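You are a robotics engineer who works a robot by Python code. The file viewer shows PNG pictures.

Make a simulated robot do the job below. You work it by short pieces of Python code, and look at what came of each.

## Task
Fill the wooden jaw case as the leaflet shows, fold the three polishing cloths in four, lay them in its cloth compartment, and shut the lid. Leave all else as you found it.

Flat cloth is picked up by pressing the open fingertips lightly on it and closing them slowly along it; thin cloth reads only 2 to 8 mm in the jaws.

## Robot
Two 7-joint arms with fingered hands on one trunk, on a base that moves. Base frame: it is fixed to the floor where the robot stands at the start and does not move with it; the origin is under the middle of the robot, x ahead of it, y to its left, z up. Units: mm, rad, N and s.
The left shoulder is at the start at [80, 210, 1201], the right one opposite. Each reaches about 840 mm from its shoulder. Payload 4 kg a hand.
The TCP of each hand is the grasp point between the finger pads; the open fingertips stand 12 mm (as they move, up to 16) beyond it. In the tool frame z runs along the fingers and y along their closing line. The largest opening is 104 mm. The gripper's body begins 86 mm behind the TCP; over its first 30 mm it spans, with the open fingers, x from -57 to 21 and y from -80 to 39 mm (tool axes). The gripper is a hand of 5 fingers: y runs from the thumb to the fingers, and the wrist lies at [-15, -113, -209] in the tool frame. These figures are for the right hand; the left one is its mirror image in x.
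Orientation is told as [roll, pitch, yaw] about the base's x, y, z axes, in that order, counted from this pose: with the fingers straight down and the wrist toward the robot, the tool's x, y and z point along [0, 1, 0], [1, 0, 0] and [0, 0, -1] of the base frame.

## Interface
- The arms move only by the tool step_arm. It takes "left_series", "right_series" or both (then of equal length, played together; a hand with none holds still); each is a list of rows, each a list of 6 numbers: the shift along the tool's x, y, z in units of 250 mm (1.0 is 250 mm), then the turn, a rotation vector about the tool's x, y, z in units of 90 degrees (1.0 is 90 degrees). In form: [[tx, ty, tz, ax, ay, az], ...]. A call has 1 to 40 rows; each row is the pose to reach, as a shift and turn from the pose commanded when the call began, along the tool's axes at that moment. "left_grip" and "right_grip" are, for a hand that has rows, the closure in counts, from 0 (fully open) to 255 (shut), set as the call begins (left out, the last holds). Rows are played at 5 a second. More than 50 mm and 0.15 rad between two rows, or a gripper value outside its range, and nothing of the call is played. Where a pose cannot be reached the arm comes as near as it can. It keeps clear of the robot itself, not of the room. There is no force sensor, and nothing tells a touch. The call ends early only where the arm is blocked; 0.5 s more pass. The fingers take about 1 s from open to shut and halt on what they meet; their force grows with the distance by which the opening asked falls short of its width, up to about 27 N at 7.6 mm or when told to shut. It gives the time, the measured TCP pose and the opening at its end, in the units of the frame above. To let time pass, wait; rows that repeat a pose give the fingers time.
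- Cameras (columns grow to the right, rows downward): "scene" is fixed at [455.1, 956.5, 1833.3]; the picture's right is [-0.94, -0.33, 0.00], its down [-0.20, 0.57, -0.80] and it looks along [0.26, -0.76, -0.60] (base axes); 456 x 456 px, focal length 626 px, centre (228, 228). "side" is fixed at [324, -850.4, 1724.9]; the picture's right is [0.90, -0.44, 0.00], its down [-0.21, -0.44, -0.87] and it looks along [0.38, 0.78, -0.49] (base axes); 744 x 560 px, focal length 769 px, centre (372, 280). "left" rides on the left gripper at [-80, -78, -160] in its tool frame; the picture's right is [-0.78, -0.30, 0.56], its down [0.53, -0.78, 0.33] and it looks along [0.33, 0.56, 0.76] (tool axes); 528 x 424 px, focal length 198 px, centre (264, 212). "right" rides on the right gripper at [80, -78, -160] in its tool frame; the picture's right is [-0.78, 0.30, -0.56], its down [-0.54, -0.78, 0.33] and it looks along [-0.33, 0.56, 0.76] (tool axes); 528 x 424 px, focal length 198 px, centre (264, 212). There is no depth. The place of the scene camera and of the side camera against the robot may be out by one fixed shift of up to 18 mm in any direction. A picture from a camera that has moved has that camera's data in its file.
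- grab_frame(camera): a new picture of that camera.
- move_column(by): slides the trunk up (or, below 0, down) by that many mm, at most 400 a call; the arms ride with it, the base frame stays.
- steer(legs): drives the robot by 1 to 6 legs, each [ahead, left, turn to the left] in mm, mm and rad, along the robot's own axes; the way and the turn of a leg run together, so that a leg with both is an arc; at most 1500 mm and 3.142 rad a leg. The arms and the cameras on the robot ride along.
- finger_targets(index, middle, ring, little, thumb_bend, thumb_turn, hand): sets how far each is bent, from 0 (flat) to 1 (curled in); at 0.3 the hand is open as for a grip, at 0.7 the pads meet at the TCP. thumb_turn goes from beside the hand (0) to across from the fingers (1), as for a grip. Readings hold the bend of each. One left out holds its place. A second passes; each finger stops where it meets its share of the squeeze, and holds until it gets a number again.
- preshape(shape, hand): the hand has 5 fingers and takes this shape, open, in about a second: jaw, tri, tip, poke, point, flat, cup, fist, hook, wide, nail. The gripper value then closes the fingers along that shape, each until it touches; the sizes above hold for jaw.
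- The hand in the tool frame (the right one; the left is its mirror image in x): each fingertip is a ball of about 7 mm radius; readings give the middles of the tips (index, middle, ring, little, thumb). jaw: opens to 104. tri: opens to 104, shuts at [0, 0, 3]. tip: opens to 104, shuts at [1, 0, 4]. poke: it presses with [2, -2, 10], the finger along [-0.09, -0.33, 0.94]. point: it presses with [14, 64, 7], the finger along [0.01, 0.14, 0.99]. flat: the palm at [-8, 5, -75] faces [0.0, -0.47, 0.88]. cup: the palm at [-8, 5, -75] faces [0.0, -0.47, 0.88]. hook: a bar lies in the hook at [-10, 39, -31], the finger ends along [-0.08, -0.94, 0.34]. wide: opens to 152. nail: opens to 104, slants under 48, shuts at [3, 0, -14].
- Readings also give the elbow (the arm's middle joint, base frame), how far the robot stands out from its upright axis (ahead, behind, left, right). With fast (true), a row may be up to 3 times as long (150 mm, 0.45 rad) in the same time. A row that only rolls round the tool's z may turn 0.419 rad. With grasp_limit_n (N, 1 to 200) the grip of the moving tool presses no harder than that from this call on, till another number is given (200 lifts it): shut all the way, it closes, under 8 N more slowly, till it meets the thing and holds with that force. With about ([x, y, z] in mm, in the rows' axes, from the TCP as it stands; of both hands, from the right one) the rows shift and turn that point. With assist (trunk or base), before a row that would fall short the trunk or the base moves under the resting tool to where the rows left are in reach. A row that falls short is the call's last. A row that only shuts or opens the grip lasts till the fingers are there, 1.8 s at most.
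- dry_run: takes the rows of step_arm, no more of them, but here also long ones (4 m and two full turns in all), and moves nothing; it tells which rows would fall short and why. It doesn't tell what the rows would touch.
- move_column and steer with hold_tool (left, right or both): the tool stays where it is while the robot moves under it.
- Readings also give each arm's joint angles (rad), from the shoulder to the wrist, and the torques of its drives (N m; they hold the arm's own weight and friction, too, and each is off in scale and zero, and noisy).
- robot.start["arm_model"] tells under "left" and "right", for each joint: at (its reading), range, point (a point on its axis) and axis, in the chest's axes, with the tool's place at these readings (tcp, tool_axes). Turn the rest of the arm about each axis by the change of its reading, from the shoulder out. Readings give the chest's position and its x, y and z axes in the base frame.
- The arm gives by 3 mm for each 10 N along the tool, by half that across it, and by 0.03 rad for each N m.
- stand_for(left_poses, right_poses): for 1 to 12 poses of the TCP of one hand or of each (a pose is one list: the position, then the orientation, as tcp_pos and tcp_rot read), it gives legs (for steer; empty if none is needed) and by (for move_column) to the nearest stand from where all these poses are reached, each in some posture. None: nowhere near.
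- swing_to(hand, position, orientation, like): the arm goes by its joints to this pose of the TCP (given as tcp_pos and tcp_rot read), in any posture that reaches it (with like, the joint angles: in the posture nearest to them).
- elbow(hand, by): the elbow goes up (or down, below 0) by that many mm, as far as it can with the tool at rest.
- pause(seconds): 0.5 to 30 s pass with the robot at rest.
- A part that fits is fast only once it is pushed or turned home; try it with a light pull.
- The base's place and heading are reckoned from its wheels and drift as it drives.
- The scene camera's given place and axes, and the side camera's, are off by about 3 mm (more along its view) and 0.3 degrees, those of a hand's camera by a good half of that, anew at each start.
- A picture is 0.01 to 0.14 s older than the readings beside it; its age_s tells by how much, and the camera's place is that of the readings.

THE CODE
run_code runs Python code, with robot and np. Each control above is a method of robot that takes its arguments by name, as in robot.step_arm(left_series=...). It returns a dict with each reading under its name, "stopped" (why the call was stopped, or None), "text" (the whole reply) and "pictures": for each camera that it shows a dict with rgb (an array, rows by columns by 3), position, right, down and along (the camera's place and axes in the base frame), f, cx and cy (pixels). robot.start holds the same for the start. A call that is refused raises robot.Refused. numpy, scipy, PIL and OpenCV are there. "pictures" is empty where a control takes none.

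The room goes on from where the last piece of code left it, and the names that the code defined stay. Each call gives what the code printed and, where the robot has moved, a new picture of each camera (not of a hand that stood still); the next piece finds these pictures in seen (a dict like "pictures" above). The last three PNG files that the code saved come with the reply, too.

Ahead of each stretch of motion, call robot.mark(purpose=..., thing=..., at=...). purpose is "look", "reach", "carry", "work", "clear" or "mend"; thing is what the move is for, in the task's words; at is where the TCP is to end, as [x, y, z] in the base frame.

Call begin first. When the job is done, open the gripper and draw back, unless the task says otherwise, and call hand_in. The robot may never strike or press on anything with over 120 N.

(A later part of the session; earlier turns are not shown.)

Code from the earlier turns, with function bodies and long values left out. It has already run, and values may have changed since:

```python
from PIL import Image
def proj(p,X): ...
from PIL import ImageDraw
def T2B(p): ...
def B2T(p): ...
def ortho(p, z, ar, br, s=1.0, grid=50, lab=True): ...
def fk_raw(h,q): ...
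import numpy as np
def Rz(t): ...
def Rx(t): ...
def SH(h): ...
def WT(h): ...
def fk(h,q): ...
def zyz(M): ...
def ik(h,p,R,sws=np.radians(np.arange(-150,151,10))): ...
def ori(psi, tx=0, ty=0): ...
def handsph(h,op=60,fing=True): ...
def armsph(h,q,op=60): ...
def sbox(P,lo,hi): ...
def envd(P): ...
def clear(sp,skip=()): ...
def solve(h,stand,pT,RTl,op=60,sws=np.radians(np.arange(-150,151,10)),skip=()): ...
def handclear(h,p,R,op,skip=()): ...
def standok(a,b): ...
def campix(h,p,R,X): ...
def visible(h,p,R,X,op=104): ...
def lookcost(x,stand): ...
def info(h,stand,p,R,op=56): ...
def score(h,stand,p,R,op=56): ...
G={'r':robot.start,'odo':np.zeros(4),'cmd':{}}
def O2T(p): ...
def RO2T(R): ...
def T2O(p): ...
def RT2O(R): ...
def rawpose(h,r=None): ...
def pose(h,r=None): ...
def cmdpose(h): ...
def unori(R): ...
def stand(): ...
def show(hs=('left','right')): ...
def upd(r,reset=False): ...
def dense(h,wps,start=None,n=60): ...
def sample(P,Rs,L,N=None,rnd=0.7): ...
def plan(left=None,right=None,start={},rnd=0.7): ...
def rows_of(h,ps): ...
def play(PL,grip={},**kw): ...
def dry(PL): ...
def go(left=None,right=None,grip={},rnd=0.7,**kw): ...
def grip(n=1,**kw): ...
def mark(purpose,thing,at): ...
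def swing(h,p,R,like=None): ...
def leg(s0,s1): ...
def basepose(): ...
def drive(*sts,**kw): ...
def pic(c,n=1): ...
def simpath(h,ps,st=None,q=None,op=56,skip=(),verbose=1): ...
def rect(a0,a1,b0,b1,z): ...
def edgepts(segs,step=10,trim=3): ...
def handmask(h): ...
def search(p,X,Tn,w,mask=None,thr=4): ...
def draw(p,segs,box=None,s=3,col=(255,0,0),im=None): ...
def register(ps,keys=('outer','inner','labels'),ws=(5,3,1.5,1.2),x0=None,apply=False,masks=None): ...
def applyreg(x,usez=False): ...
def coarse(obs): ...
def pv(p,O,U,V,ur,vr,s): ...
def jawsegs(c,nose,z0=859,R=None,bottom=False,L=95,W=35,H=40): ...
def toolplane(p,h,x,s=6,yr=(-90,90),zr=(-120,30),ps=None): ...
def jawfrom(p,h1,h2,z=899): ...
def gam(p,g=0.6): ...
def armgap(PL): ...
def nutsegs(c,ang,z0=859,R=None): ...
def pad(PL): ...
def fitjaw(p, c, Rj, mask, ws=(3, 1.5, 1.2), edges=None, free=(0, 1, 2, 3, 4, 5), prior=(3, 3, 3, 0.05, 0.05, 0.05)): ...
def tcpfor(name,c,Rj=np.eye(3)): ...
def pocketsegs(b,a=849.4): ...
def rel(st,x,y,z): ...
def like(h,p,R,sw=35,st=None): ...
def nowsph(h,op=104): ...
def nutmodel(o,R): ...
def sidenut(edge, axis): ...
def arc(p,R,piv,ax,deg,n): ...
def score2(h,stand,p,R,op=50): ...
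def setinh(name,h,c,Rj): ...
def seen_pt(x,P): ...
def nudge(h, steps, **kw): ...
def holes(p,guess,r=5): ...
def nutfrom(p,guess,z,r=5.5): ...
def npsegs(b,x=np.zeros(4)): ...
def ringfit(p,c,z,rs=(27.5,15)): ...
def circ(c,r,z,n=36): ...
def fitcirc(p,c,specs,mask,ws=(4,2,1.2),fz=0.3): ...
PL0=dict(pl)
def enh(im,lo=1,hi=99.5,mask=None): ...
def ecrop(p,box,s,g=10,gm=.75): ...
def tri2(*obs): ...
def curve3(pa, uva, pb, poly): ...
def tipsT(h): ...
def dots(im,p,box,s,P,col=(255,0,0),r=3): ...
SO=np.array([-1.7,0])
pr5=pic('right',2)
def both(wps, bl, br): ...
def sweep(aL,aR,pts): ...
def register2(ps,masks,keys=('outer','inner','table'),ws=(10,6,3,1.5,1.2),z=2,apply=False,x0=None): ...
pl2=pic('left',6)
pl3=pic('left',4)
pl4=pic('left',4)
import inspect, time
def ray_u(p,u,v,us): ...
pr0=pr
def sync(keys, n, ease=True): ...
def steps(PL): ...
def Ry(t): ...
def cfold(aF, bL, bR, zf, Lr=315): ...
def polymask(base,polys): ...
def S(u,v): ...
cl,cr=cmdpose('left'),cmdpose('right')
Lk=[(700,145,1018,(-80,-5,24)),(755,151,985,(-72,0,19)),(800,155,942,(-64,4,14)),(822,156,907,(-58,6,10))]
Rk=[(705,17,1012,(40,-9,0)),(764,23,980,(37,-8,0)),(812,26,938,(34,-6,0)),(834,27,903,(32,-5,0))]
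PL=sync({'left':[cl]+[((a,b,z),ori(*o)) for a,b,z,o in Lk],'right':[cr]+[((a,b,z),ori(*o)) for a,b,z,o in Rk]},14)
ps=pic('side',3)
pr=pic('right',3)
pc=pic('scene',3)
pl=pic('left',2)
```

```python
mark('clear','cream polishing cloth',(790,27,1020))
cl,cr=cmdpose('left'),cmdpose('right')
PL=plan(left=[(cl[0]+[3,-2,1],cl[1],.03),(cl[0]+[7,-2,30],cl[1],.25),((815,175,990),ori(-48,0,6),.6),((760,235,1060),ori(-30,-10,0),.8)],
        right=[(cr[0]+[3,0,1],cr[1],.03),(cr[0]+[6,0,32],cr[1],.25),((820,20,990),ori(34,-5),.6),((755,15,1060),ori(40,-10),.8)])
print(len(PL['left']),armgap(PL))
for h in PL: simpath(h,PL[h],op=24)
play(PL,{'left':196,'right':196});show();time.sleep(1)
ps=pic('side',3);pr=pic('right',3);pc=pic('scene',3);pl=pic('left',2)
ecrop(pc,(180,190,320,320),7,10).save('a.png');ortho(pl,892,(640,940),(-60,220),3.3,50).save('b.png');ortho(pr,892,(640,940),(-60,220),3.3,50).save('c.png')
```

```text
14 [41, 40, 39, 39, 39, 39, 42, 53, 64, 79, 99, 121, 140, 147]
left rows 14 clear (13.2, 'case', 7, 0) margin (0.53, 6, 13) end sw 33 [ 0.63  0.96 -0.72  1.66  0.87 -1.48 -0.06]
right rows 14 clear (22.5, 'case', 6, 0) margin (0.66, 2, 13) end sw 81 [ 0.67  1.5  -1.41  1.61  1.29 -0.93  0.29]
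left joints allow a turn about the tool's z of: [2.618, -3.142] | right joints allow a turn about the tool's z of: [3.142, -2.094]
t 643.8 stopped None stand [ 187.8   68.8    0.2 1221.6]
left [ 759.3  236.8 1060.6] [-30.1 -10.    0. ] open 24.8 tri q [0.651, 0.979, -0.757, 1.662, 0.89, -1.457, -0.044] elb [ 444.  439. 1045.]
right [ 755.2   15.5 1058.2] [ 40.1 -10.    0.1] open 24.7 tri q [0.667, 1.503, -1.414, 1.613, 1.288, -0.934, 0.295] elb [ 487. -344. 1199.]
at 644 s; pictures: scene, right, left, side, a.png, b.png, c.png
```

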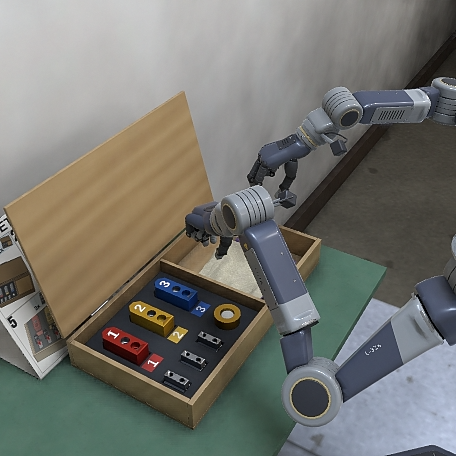

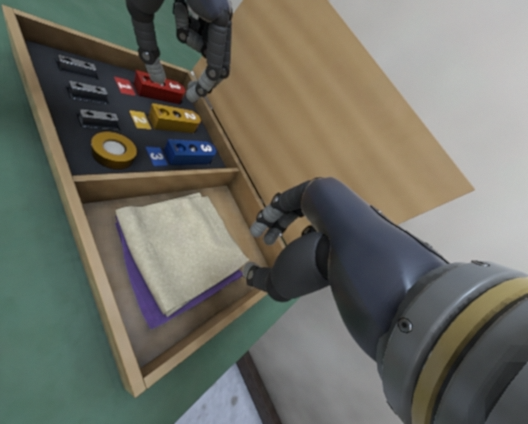

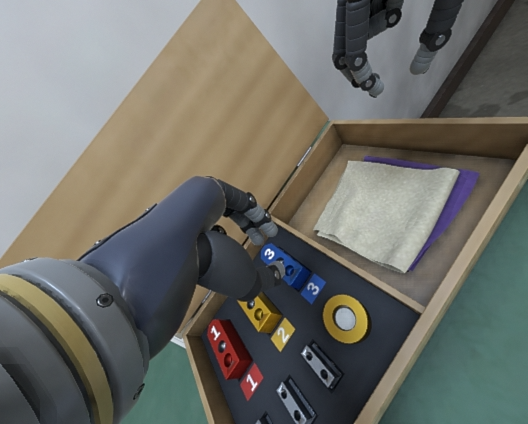

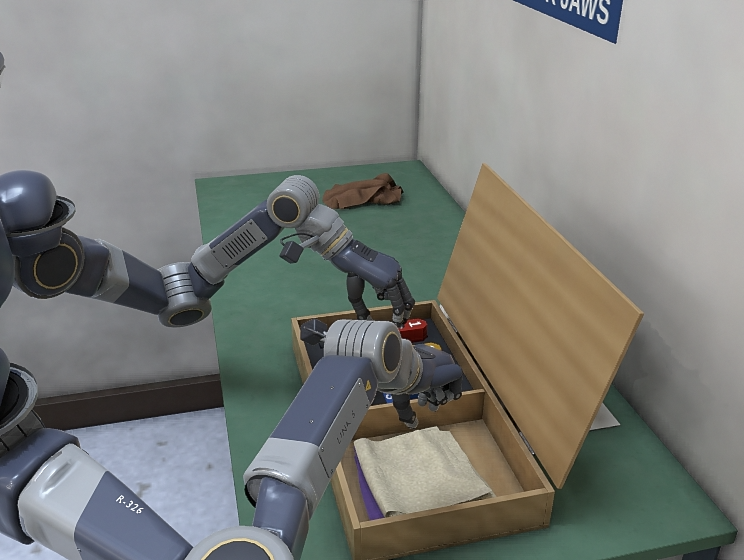

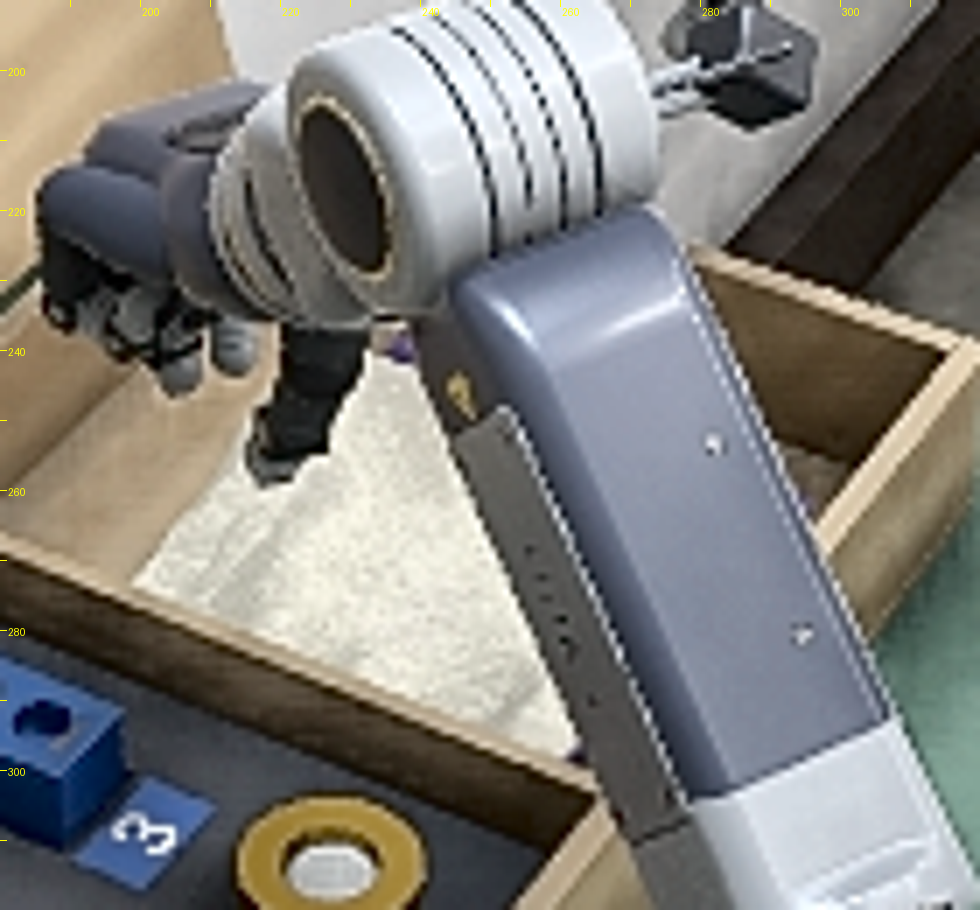

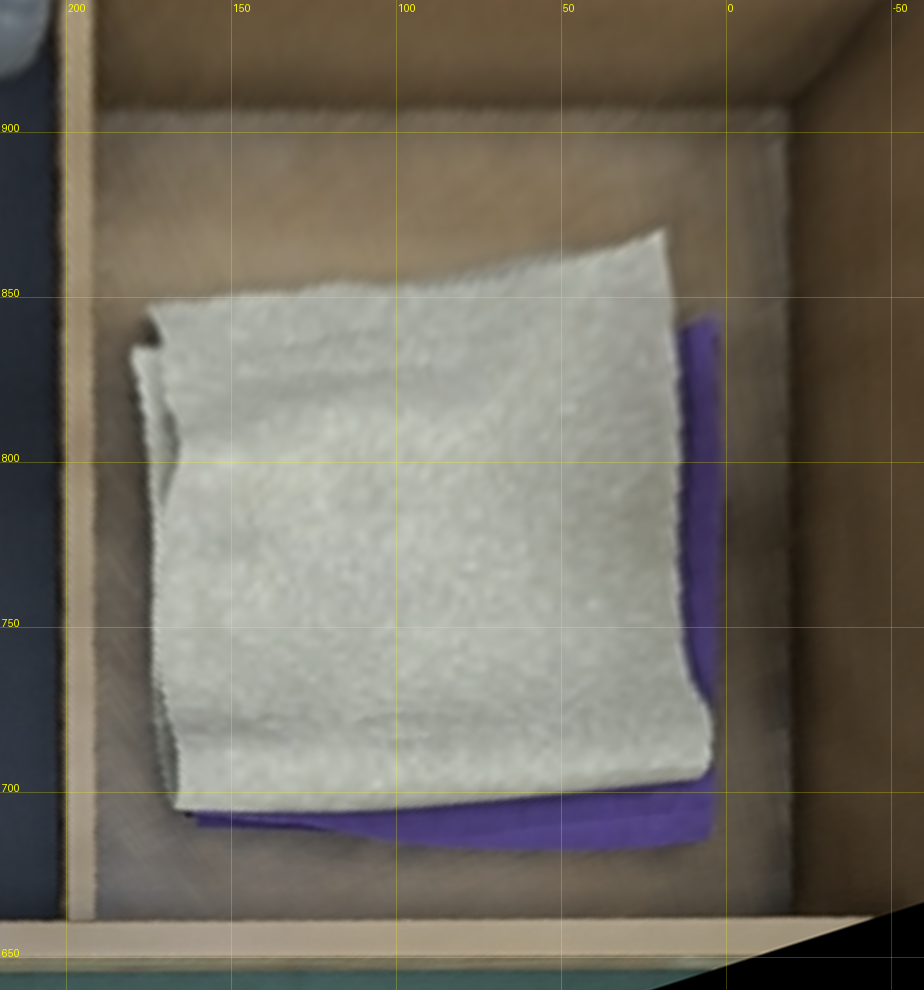

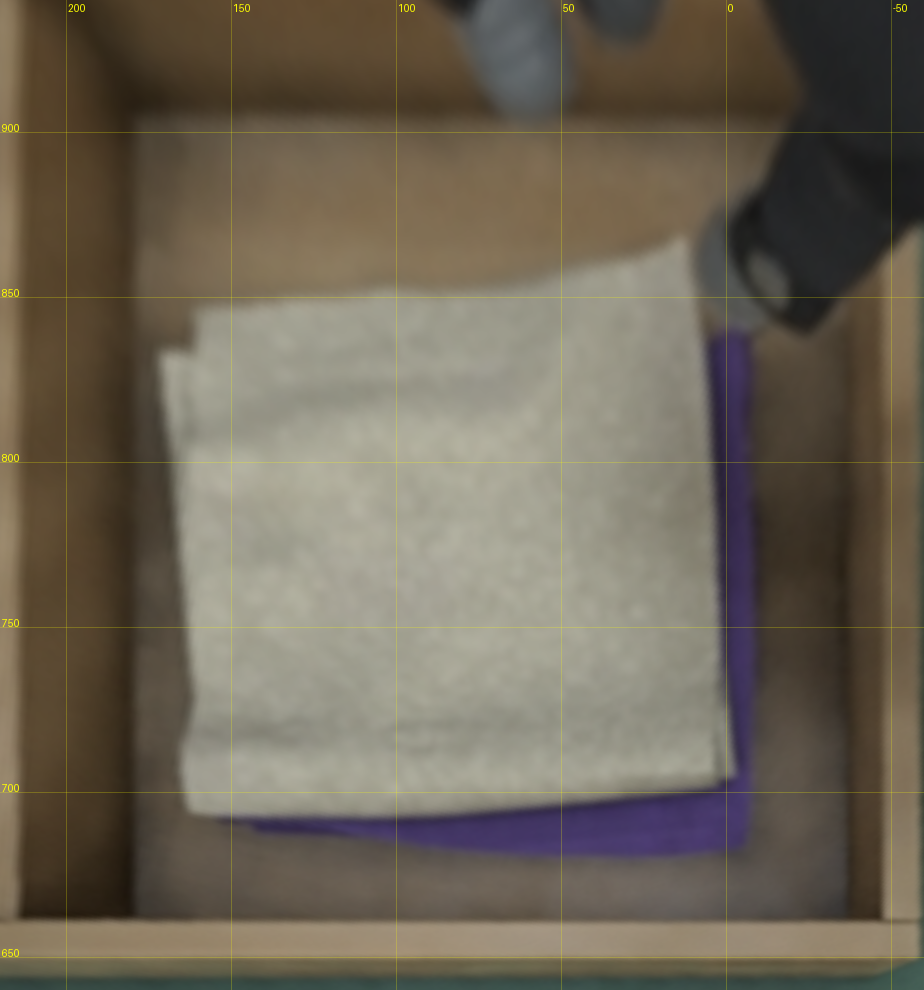

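```python
print({k:v for k,v in G['r'].items() if 'stand' in k or 'out' in k})
ps=pic('side',5)
ecrop(ps,(312,160,422,220),12,10).save('a.png')
for st_ in [(290,890,18,1221),(270,880,15,1221),(300,900,20,1221)]:
    Rs=Rz(np.radians(st_[2]));o=np.array([st_[0],st_[1],0]);s0=stand();R0=Rz(np.radians(s0[2]));o0=np.array([s0[0],s0[1],0])
    f=lambda p:(o+Rs@R0.T@(np.array(p)-o0)).round(0)
    print(st_,f(pose('left')[0]),f(pose('right')[0]),f((444,439,1045)),f((487,-344,1199)))
    for h,p_,o_ in [('left',(890,1285,871),(10,0,0)),('left',(890,1285,871),(-40,0,0)),('left',(890,1125,871),(-40,0,0)),('left',(1000,1130,871),(0,0,0)),('right',(885,1125,871),(40,0,0)),('right',(1080,1150,871),(40,0,0))]:
        print('  ',h,p_,o_,round(float(score2(h,st_,p_,ori(*o_))),0))
```

```text
{"left joints allow a turn about the tool's z of": [2.618, -3.142], "right joints allow a turn about the tool's z of": [3.142, -2.094], 'stands out': [629.0, 270.0, 439.0, 480.0]}
(290, 890, 18, 1221) [ 782. 1225. 1061.] [ 846. 1013. 1058.] [ 420. 1321. 1045.] [ 701.  589. 1199.]
   left (890, 1285, 871) (10, 0, 0) 131.0
   left (890, 1285, 871) (-40, 0, 0) 37.0
   left (890, 1125, 871) (-40, 0, 0) 113.0
   left (1000, 1130, 871) (0, 0, 0) -99.0
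   right (885, 1125, 871) (40, 0, 0) 133.0
   right (1080, 1150, 871) (40, 0, 0) -99.0
(270, 880, 15, 1221) [ 779. 1189. 1061.] [ 832.  974. 1058.] [ 423. 1303. 1045.] [ 665.  558. 1199.]
   left (890, 1285, 871) (10, 0, 0) 119.0
   left (890, 1285, 871) (-40, 0, 0) -99.0
   left (890, 1125, 871) (-40, 0, 0) 101.0
   left (1000, 1130, 871) (0, 0, 0) -99.0
   right (885, 1125, 871) (40, 0, 0) 100.0
   right (1080, 1150, 871) (40, 0, 0) -99.0
(300, 900, 20, 1221) [ 780. 1252. 1061.] [ 852. 1042. 1058.] [ 415. 1335. 1045.] [ 722.  613. 1199.]
   left (890, 1285, 871) (10, 0, 0) 136.0
   left (890, 1285, 871) (-40, 0, 0) 50.0
   left (890, 1125, 871) (-40, 0, 0) 117.0
   left (1000, 1130, 871) (0, 0, 0) -99.0
   right (885, 1125, 871) (40, 0, 0) 138.0
   right (1080, 1150, 871) (40, 0, 0) -99.0
at 644 s; pictures: a.png
```

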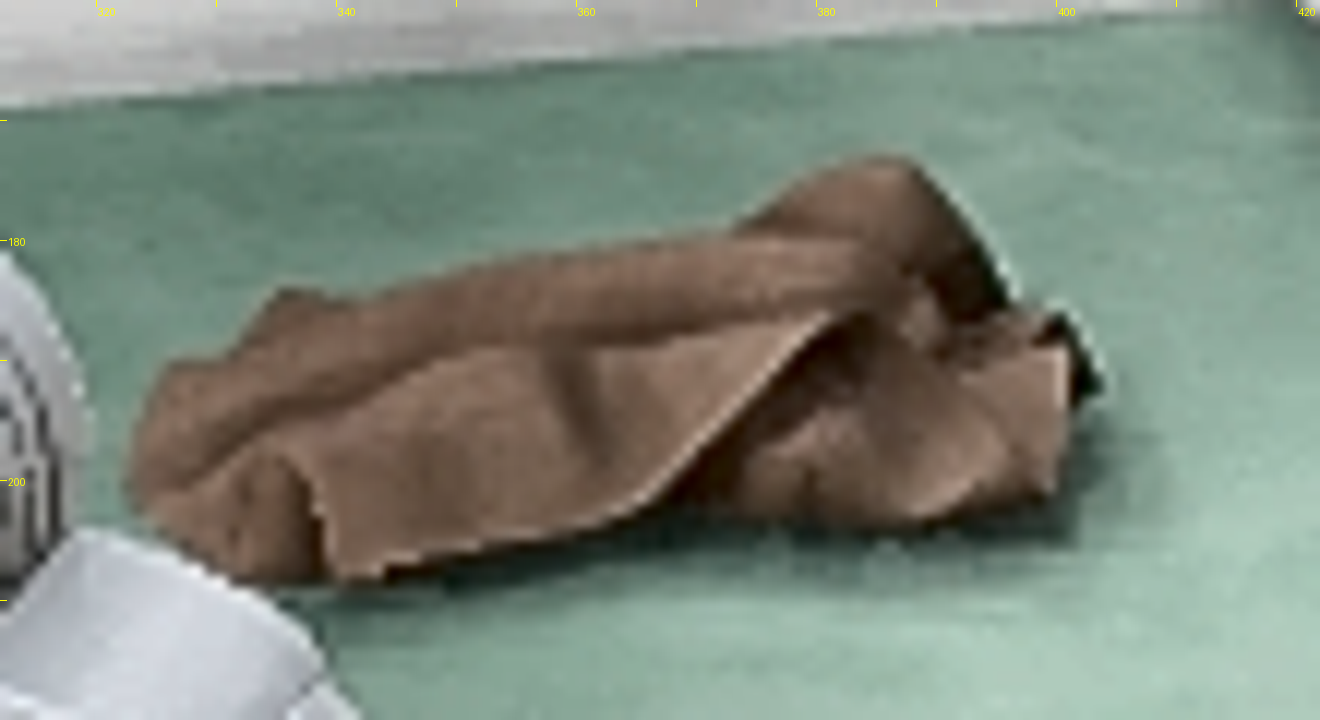

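```python
import time, inspect
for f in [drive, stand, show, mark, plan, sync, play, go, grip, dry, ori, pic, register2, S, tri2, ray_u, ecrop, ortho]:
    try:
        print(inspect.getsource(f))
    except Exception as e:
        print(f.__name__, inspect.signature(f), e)
show()
```

```text
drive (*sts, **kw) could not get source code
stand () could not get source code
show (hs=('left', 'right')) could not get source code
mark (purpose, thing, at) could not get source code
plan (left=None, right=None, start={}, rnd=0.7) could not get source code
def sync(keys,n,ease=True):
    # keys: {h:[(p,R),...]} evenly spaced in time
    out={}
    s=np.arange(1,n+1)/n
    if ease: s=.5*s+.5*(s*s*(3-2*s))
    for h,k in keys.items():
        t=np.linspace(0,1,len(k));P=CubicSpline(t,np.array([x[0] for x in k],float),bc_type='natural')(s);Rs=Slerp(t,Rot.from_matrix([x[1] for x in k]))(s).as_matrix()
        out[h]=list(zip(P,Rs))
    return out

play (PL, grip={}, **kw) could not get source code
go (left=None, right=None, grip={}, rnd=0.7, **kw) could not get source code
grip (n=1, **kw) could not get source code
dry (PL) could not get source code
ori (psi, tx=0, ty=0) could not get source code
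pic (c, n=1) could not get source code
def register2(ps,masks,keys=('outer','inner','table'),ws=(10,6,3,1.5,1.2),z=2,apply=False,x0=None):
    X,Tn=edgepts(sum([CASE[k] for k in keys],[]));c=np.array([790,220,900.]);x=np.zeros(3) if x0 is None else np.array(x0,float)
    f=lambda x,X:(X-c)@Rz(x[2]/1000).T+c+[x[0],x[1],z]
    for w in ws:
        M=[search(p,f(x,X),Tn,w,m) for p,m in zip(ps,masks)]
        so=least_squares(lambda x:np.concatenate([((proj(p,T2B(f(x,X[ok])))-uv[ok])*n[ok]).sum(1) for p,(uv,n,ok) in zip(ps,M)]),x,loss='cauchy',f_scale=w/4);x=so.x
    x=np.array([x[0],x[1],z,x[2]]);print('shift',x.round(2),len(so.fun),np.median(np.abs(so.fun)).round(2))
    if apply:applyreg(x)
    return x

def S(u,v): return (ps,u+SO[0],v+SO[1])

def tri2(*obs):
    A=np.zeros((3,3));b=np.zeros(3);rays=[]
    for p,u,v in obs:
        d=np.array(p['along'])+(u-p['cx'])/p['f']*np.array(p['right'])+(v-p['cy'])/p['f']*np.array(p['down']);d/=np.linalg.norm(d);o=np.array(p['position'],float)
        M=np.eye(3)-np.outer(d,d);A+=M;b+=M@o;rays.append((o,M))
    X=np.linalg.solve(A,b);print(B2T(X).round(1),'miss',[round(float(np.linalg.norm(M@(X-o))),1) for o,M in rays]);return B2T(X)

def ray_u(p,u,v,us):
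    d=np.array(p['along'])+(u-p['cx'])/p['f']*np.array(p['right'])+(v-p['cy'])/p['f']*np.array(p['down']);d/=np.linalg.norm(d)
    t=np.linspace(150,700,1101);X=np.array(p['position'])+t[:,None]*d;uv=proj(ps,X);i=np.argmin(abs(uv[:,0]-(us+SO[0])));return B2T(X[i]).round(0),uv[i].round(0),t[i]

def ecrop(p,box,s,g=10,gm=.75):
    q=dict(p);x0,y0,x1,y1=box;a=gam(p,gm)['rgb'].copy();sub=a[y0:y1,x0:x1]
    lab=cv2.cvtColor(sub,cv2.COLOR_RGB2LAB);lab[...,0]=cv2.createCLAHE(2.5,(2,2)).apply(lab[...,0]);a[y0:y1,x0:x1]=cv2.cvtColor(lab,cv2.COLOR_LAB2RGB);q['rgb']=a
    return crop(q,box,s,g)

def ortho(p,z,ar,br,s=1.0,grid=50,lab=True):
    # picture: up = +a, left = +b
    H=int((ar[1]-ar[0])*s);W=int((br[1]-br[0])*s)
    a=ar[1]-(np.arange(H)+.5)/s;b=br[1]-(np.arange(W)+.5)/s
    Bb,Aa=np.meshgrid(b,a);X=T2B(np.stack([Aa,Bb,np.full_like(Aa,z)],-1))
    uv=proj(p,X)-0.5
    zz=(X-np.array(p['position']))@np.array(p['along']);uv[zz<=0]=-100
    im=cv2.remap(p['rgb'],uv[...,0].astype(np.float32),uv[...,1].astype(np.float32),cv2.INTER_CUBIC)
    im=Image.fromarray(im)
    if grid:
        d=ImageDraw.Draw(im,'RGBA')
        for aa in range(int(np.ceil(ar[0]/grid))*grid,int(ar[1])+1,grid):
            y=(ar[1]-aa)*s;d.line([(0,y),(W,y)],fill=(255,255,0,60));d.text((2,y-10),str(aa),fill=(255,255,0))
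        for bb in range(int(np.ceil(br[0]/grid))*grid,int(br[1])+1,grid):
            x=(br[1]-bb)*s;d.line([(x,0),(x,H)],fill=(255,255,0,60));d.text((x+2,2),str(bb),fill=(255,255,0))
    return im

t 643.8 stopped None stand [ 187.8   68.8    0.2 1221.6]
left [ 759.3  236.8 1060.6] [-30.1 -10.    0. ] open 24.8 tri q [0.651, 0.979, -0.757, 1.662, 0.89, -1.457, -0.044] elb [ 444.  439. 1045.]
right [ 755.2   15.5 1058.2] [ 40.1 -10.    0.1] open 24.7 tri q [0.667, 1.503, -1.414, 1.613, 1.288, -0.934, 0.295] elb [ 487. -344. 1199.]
at 644 s; pictures: none, as the robot has not moved
```

```python
ps=pic('side',3);pc=pic('scene',3)
Image.fromarray(ps['rgb']).resize((1488,1120),Image.LANCZOS).save('s.png')
ecrop(ps,(270,150,410,240),8).save('s2.png')
Image.fromarray(pc['rgb']).resize((912,912),Image.LANCZOS).save('c.png')
print(SO)
```

```text
[-1.7  0. ]
at 644 s; pictures: s.png, s2.png, c.png
```

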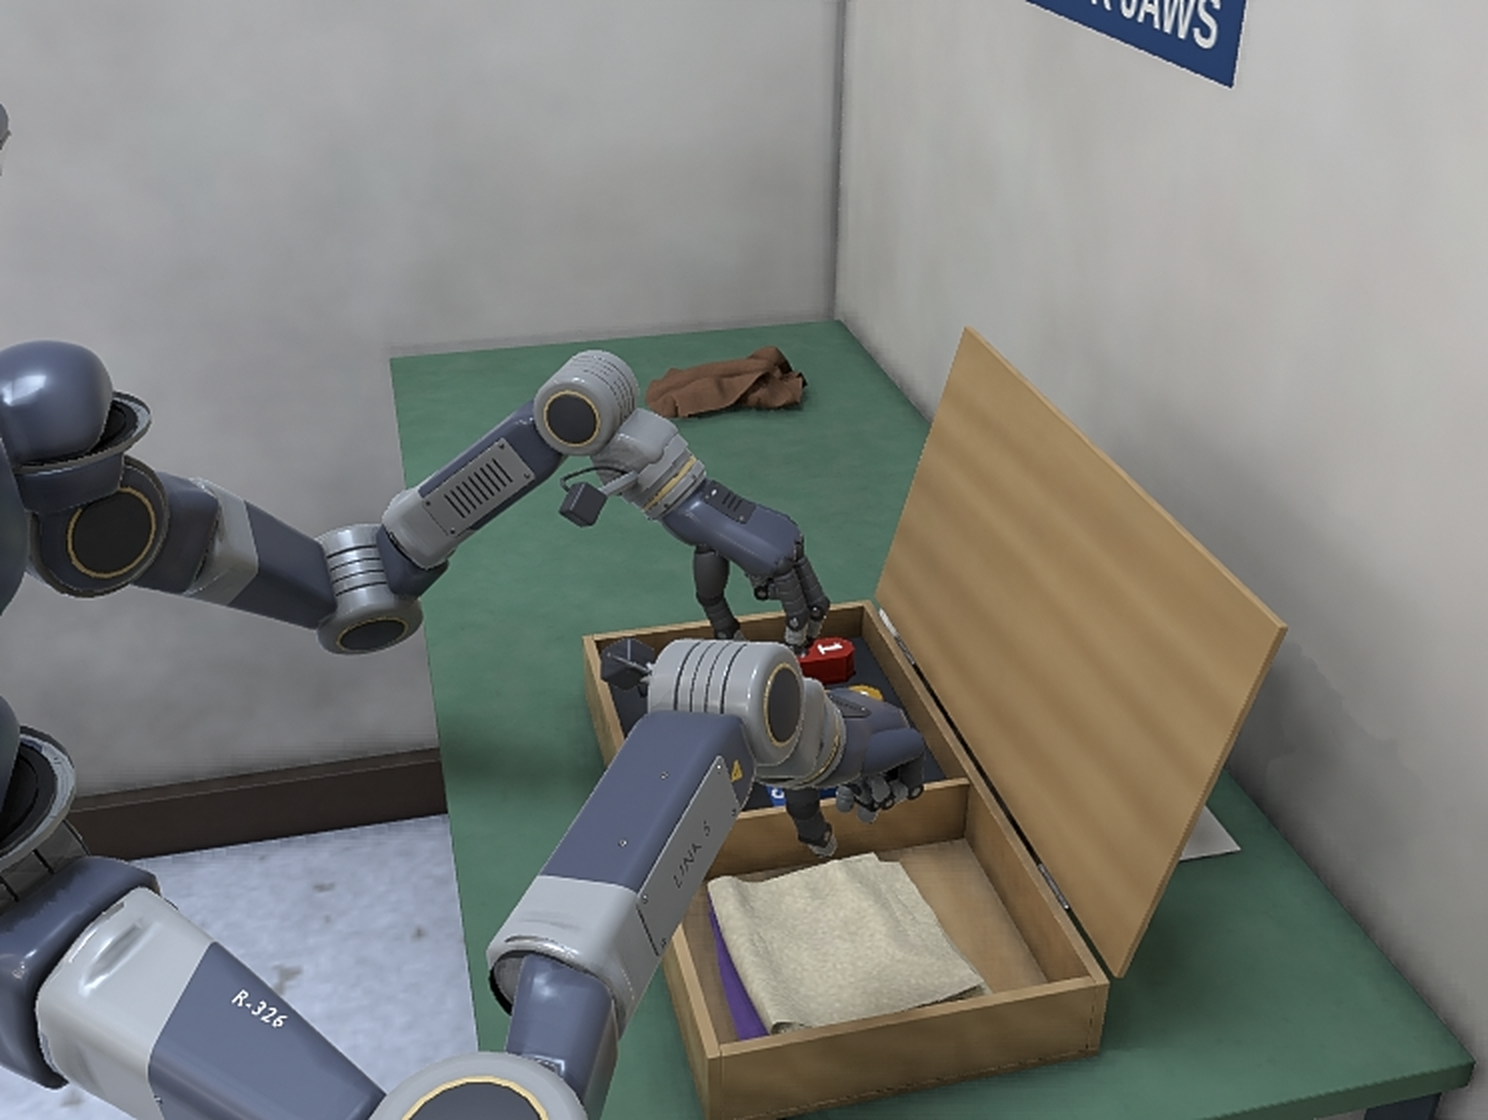

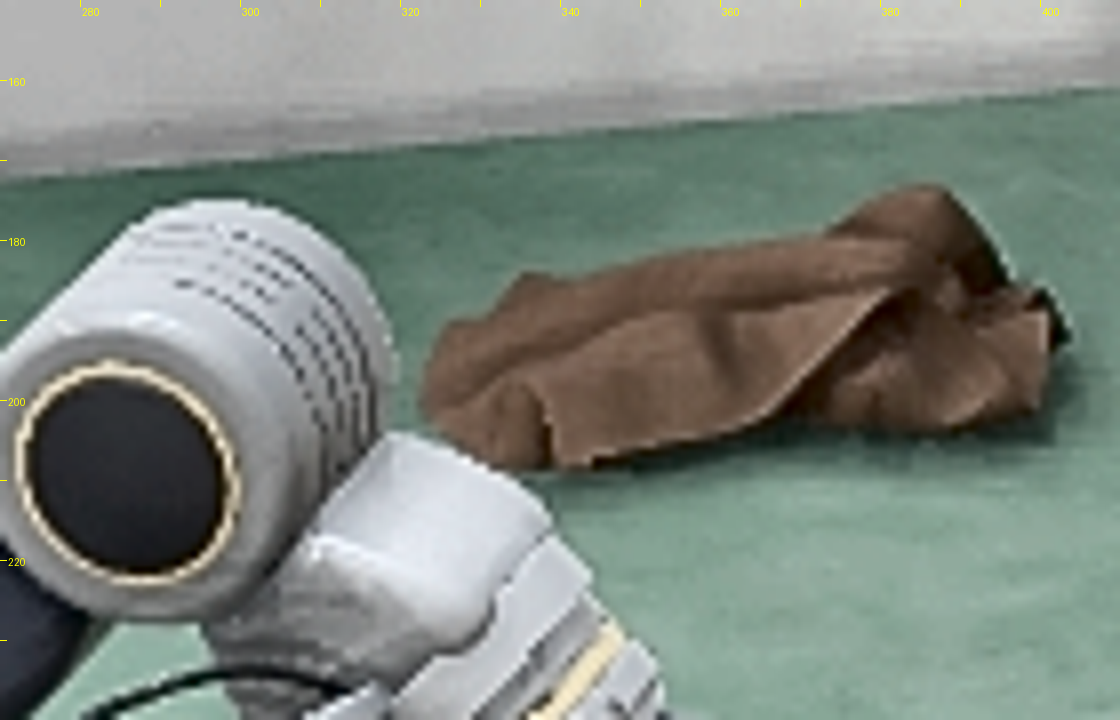

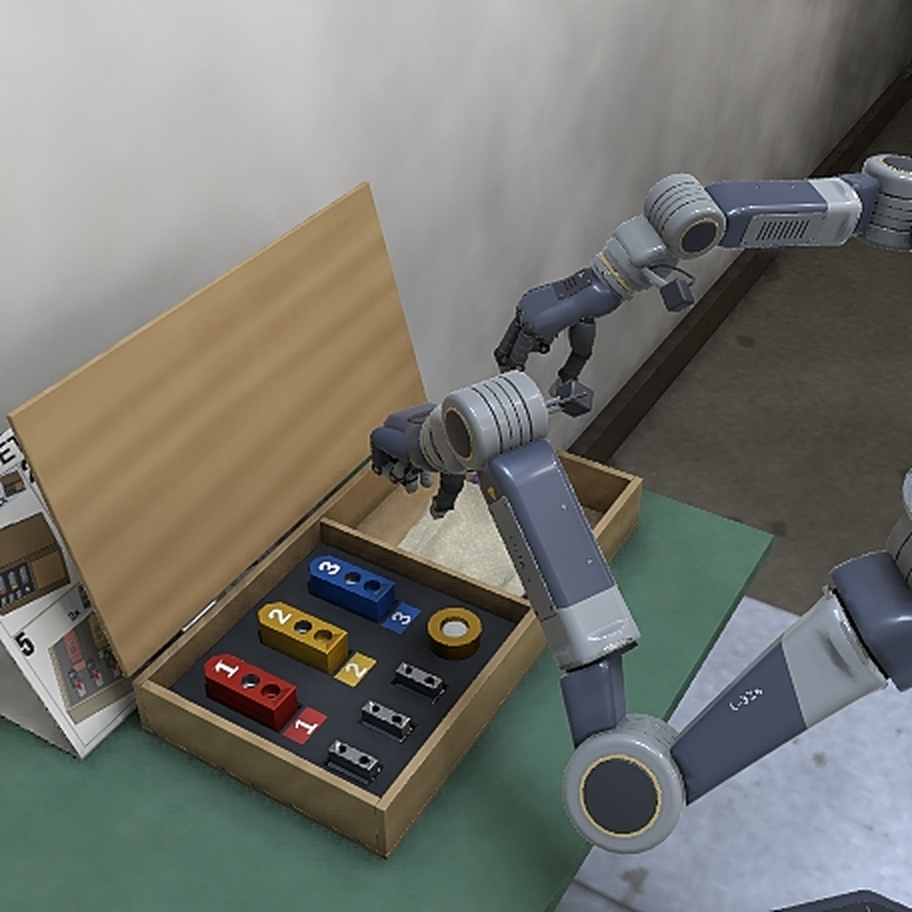

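```python
L=[]
for k,v in list(globals().items()):
    if isinstance(v,dict) and 'rgb' in v and hasattr(v['rgb'],'shape') and v['rgb'].shape[:2]==(560,744):
        L.append(k)
print(L)
ims=[Image.fromarray(globals()[k]['rgb']).resize((372,280)) for k in L]
W=4;H=(len(ims)+W-1)//W
M=Image.new('RGB',(372*W,280*H))
for i,im in enumerate(ims):
    ImageDraw.Draw(im).text((5,5),L[i],fill=(255,0,0));M.paste(im,(372*(i%W),280*(i//W)))
M.save('m.png')
print(T2B(np.array([290,890,859.])), proj(ps,T2B(np.array([[290,890,859.],[410,890,859],[500,890,859]]))))
print(robot.start['text'][:3000])
```

```text
['D', 'D9', 'D13', 'D14', 'D15', 'D16', 'D26', 'ps', 'D37', 'pd', 'pd3', 'pd4', 'pd5']
[465.873 811.888 859.   ] [[112.886 274.393]
 [166.336 268.524]
 [205.437 264.23 ]]
time_s: 0.0
left_tcp_pos: [559.7, 193.5, 1186.2]
left_tcp_rot: [0.0, 0.001, 0.001]
left_opening: 103.6
left_shape: jaw
left_bend: [0.3, 0.3, 0.3, 0.3, 0.3, 0.97]
left_fingertips: [[-5.6, 58.1, 3.0], [10.9, 59.7, 3.6], [28.1, 60.1, 0.2], [43.0, 57.0, -18.3], [0.4, -58.1, 2.0]]
left_joint angles: [0.415, 1.438, -0.559, 1.497, 0.707, -2.016, 0.469]
left_joint torques: [-1.04, 11.72, 2.67, 0.21, -0.54, 0.69, 0.1]
left_elbow: [347.0, 341.4, 1147.8]
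right_tcp_pos: [472.5, -144.2, 1253.8]
right_tcp_rot: [0.001, 0.003, 0.0]
right_opening: 103.6
right_shape: jaw
right_bend: [0.3, 0.3, 0.3, 0.3, 0.3, 0.97]
right_fingertips: [[5.8, 57.9, 3.2], [-11.3, 59.1, 3.8], [-27.8, 59.4, 0.2], [-43.2, 56.5, -19.1], [0.5, -58.9, 2.6]]
right_joint angles: [-0.824, 1.738, 0.648, 1.627, -1.293, -2.014, -0.649]
right_joint torques: [-0.08, 10.29, -3.23, -0.97, 0.48, 0.65, 0.03]
right_elbow: [271.6, 18.7, 1236.2]
trunk travel left (down, up): [-576.0, 264.0]
robot x, y, heading: [-0.1, 0.5, 0.005]
stands out: [636.0, 270.0, 412.0, 300.0]
chest position: [3.6, 0.5, 1202.0]
chest axes: [[1.0, 0.0, -0.003], [0.0, 1.0, -0.0009], [0.003, 0.0009, 1.0]]
at 644 s; pictures: m.png
```

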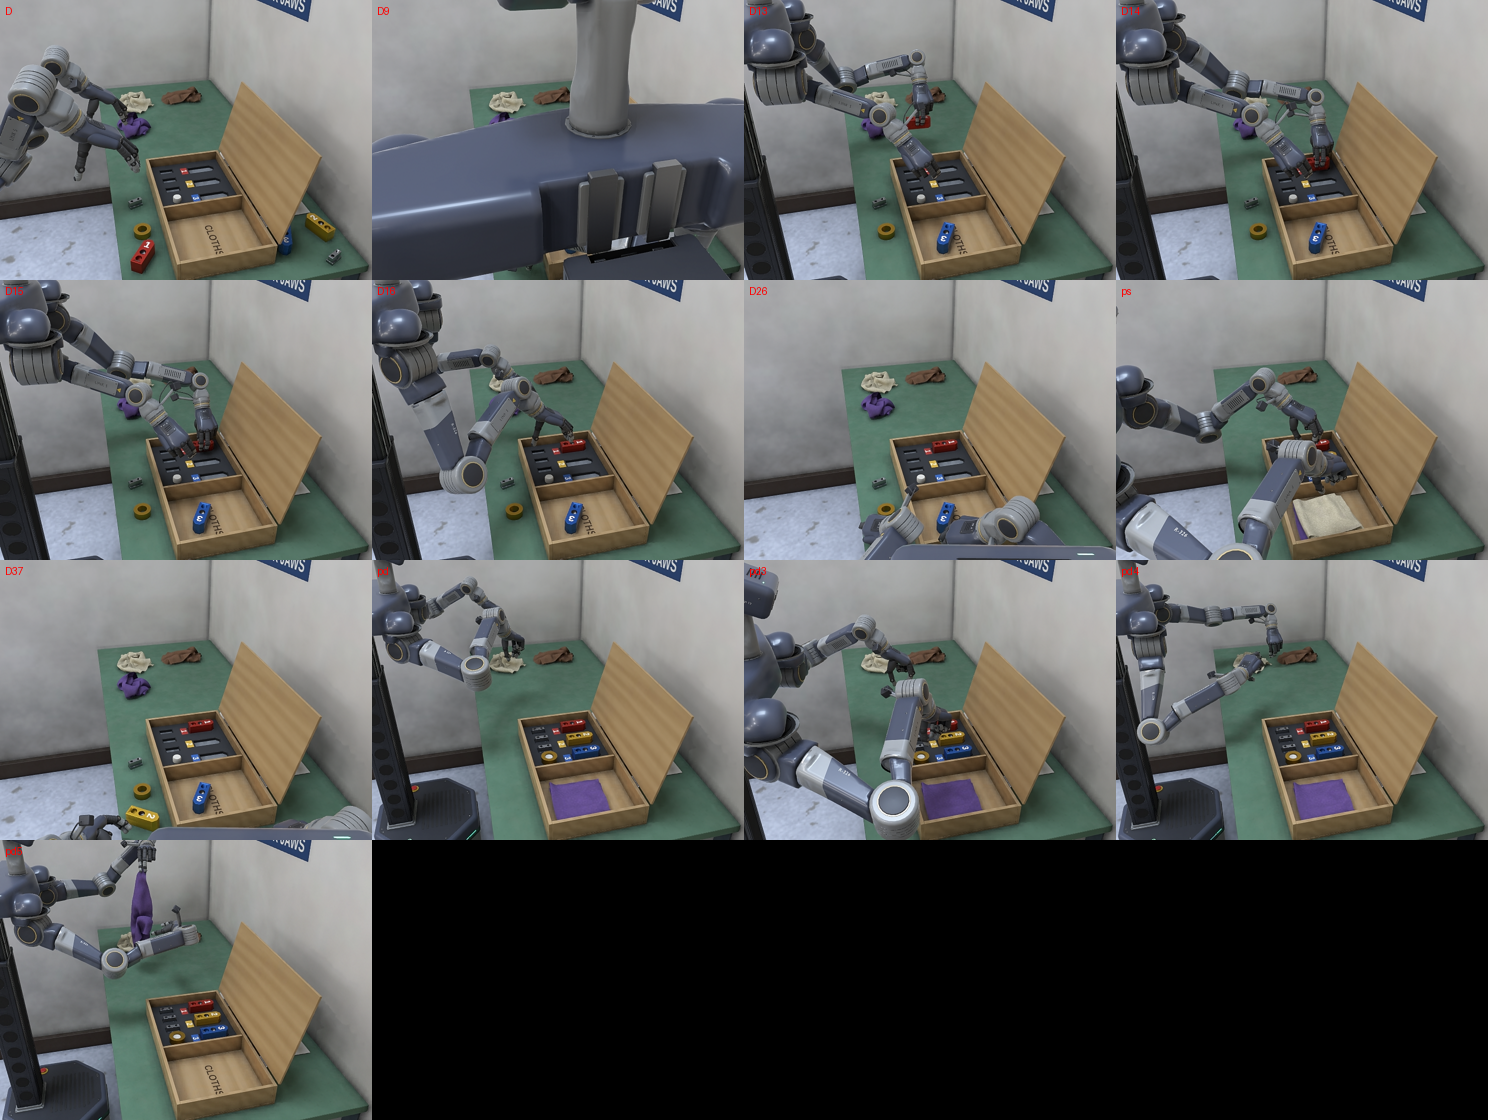

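```python
L=[]
for k,v in list(globals().items()):
    if isinstance(v,dict) and 'rgb' in v and hasattr(v['rgb'],'shape') and v['rgb'].shape[:2]==(424,528):
        P=B2T(np.array(v['position'],float))
        if P[1]>600: L.append(k);print(k,P.round(0),proj(v,T2B(np.array([[980,1200,880.]]))).round(0))
ims=[Image.fromarray(gam(globals()[k],.75)['rgb']) for k in L]
W=3;H=(len(ims)+W-1)//W
M=Image.new('RGB',(528*W,424*H))
for i,im in enumerate(ims):
    ImageDraw.Draw(im).text((5,5),L[i],fill=(255,0,0));M.paste(im,(528*(i%W),424*(i//W)))
M.save('m.png')
```

```text
pr0 [ 783.  638. 1171.] [[300. 147.]]
L13 [ 704.  659. 1202.] [[1627. 6353.]]
PL0 [ 517. 1025. 1250.] [[267. 137.]]
pl2 [ 636. 1164. 1242.] [[254. 207.]]
pr2 [ 596.  944. 1094.] [[346. 223.]]
pl3 [ 702. 1212. 1086.] [[184. 372.]]
pr5 [ 793.  620. 1229.] [[312. 155.]]
pr6 [ 743.  665. 1209.] [[328. 146.]]
pl4 [ 717. 1194. 1084.] [[189. 379.]]
at 644 s; pictures: m.png
```

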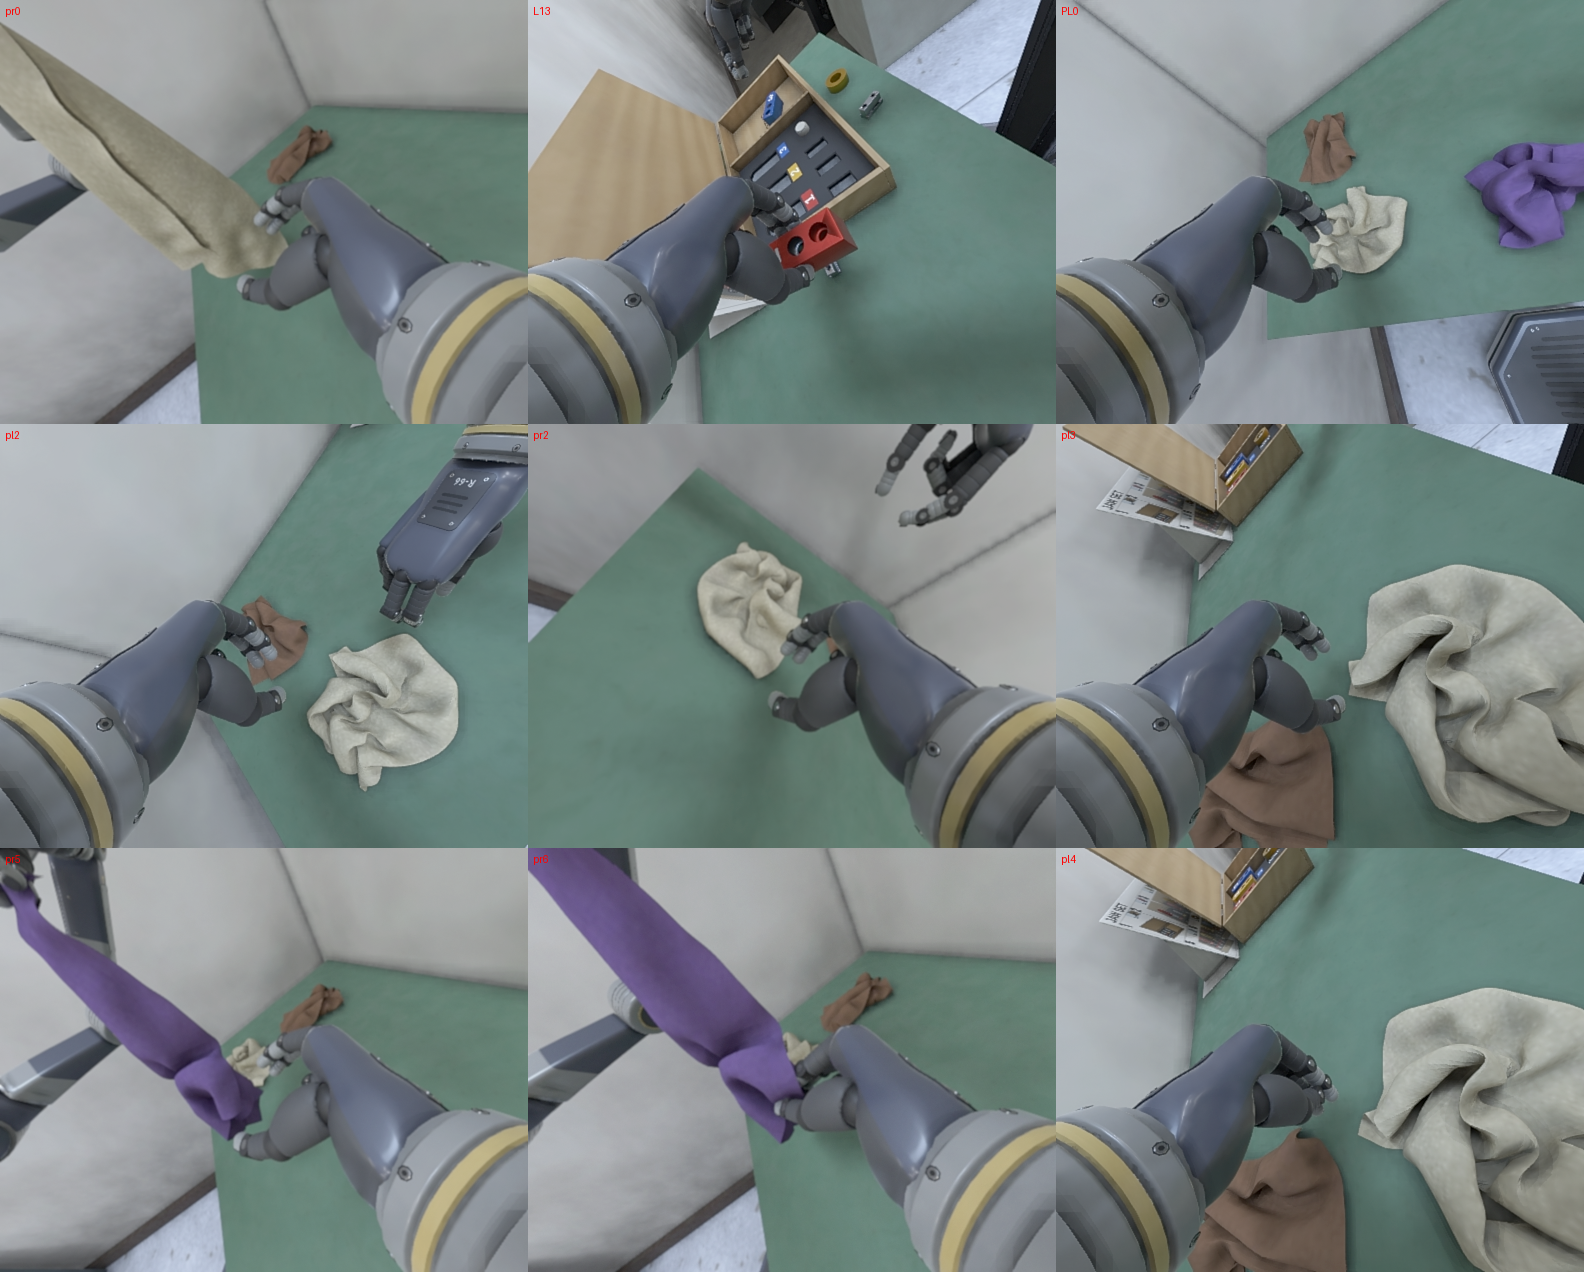

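```python
a=ecrop(pl3,(110,280,310,424),5);b=ecrop(pl4,(110,270,310,424),5)
M=Image.new('RGB',(1000,1500));M.paste(a,(0,0));M.paste(b,(0,725));M.save('m.png')
a=ecrop(PL0,(230,100,320,195),9);b=ecrop(pl2,(230,160,320,265),8)
M=Image.new('RGB',(1540,860));M.paste(a,(0,0));M.paste(b,(815,0));M.save('m2.png')
a=ecrop(pr5,(265,125,355,195),8);b=ecrop(pr0,(255,115,345,190),8)
M=Image.new('RGB',(1450,600));M.paste(a,(0,0));M.paste(b,(725,0));M.save('m3.png')
```

```text
at 644 s; pictures: m.png, m2.png, m3.png
```

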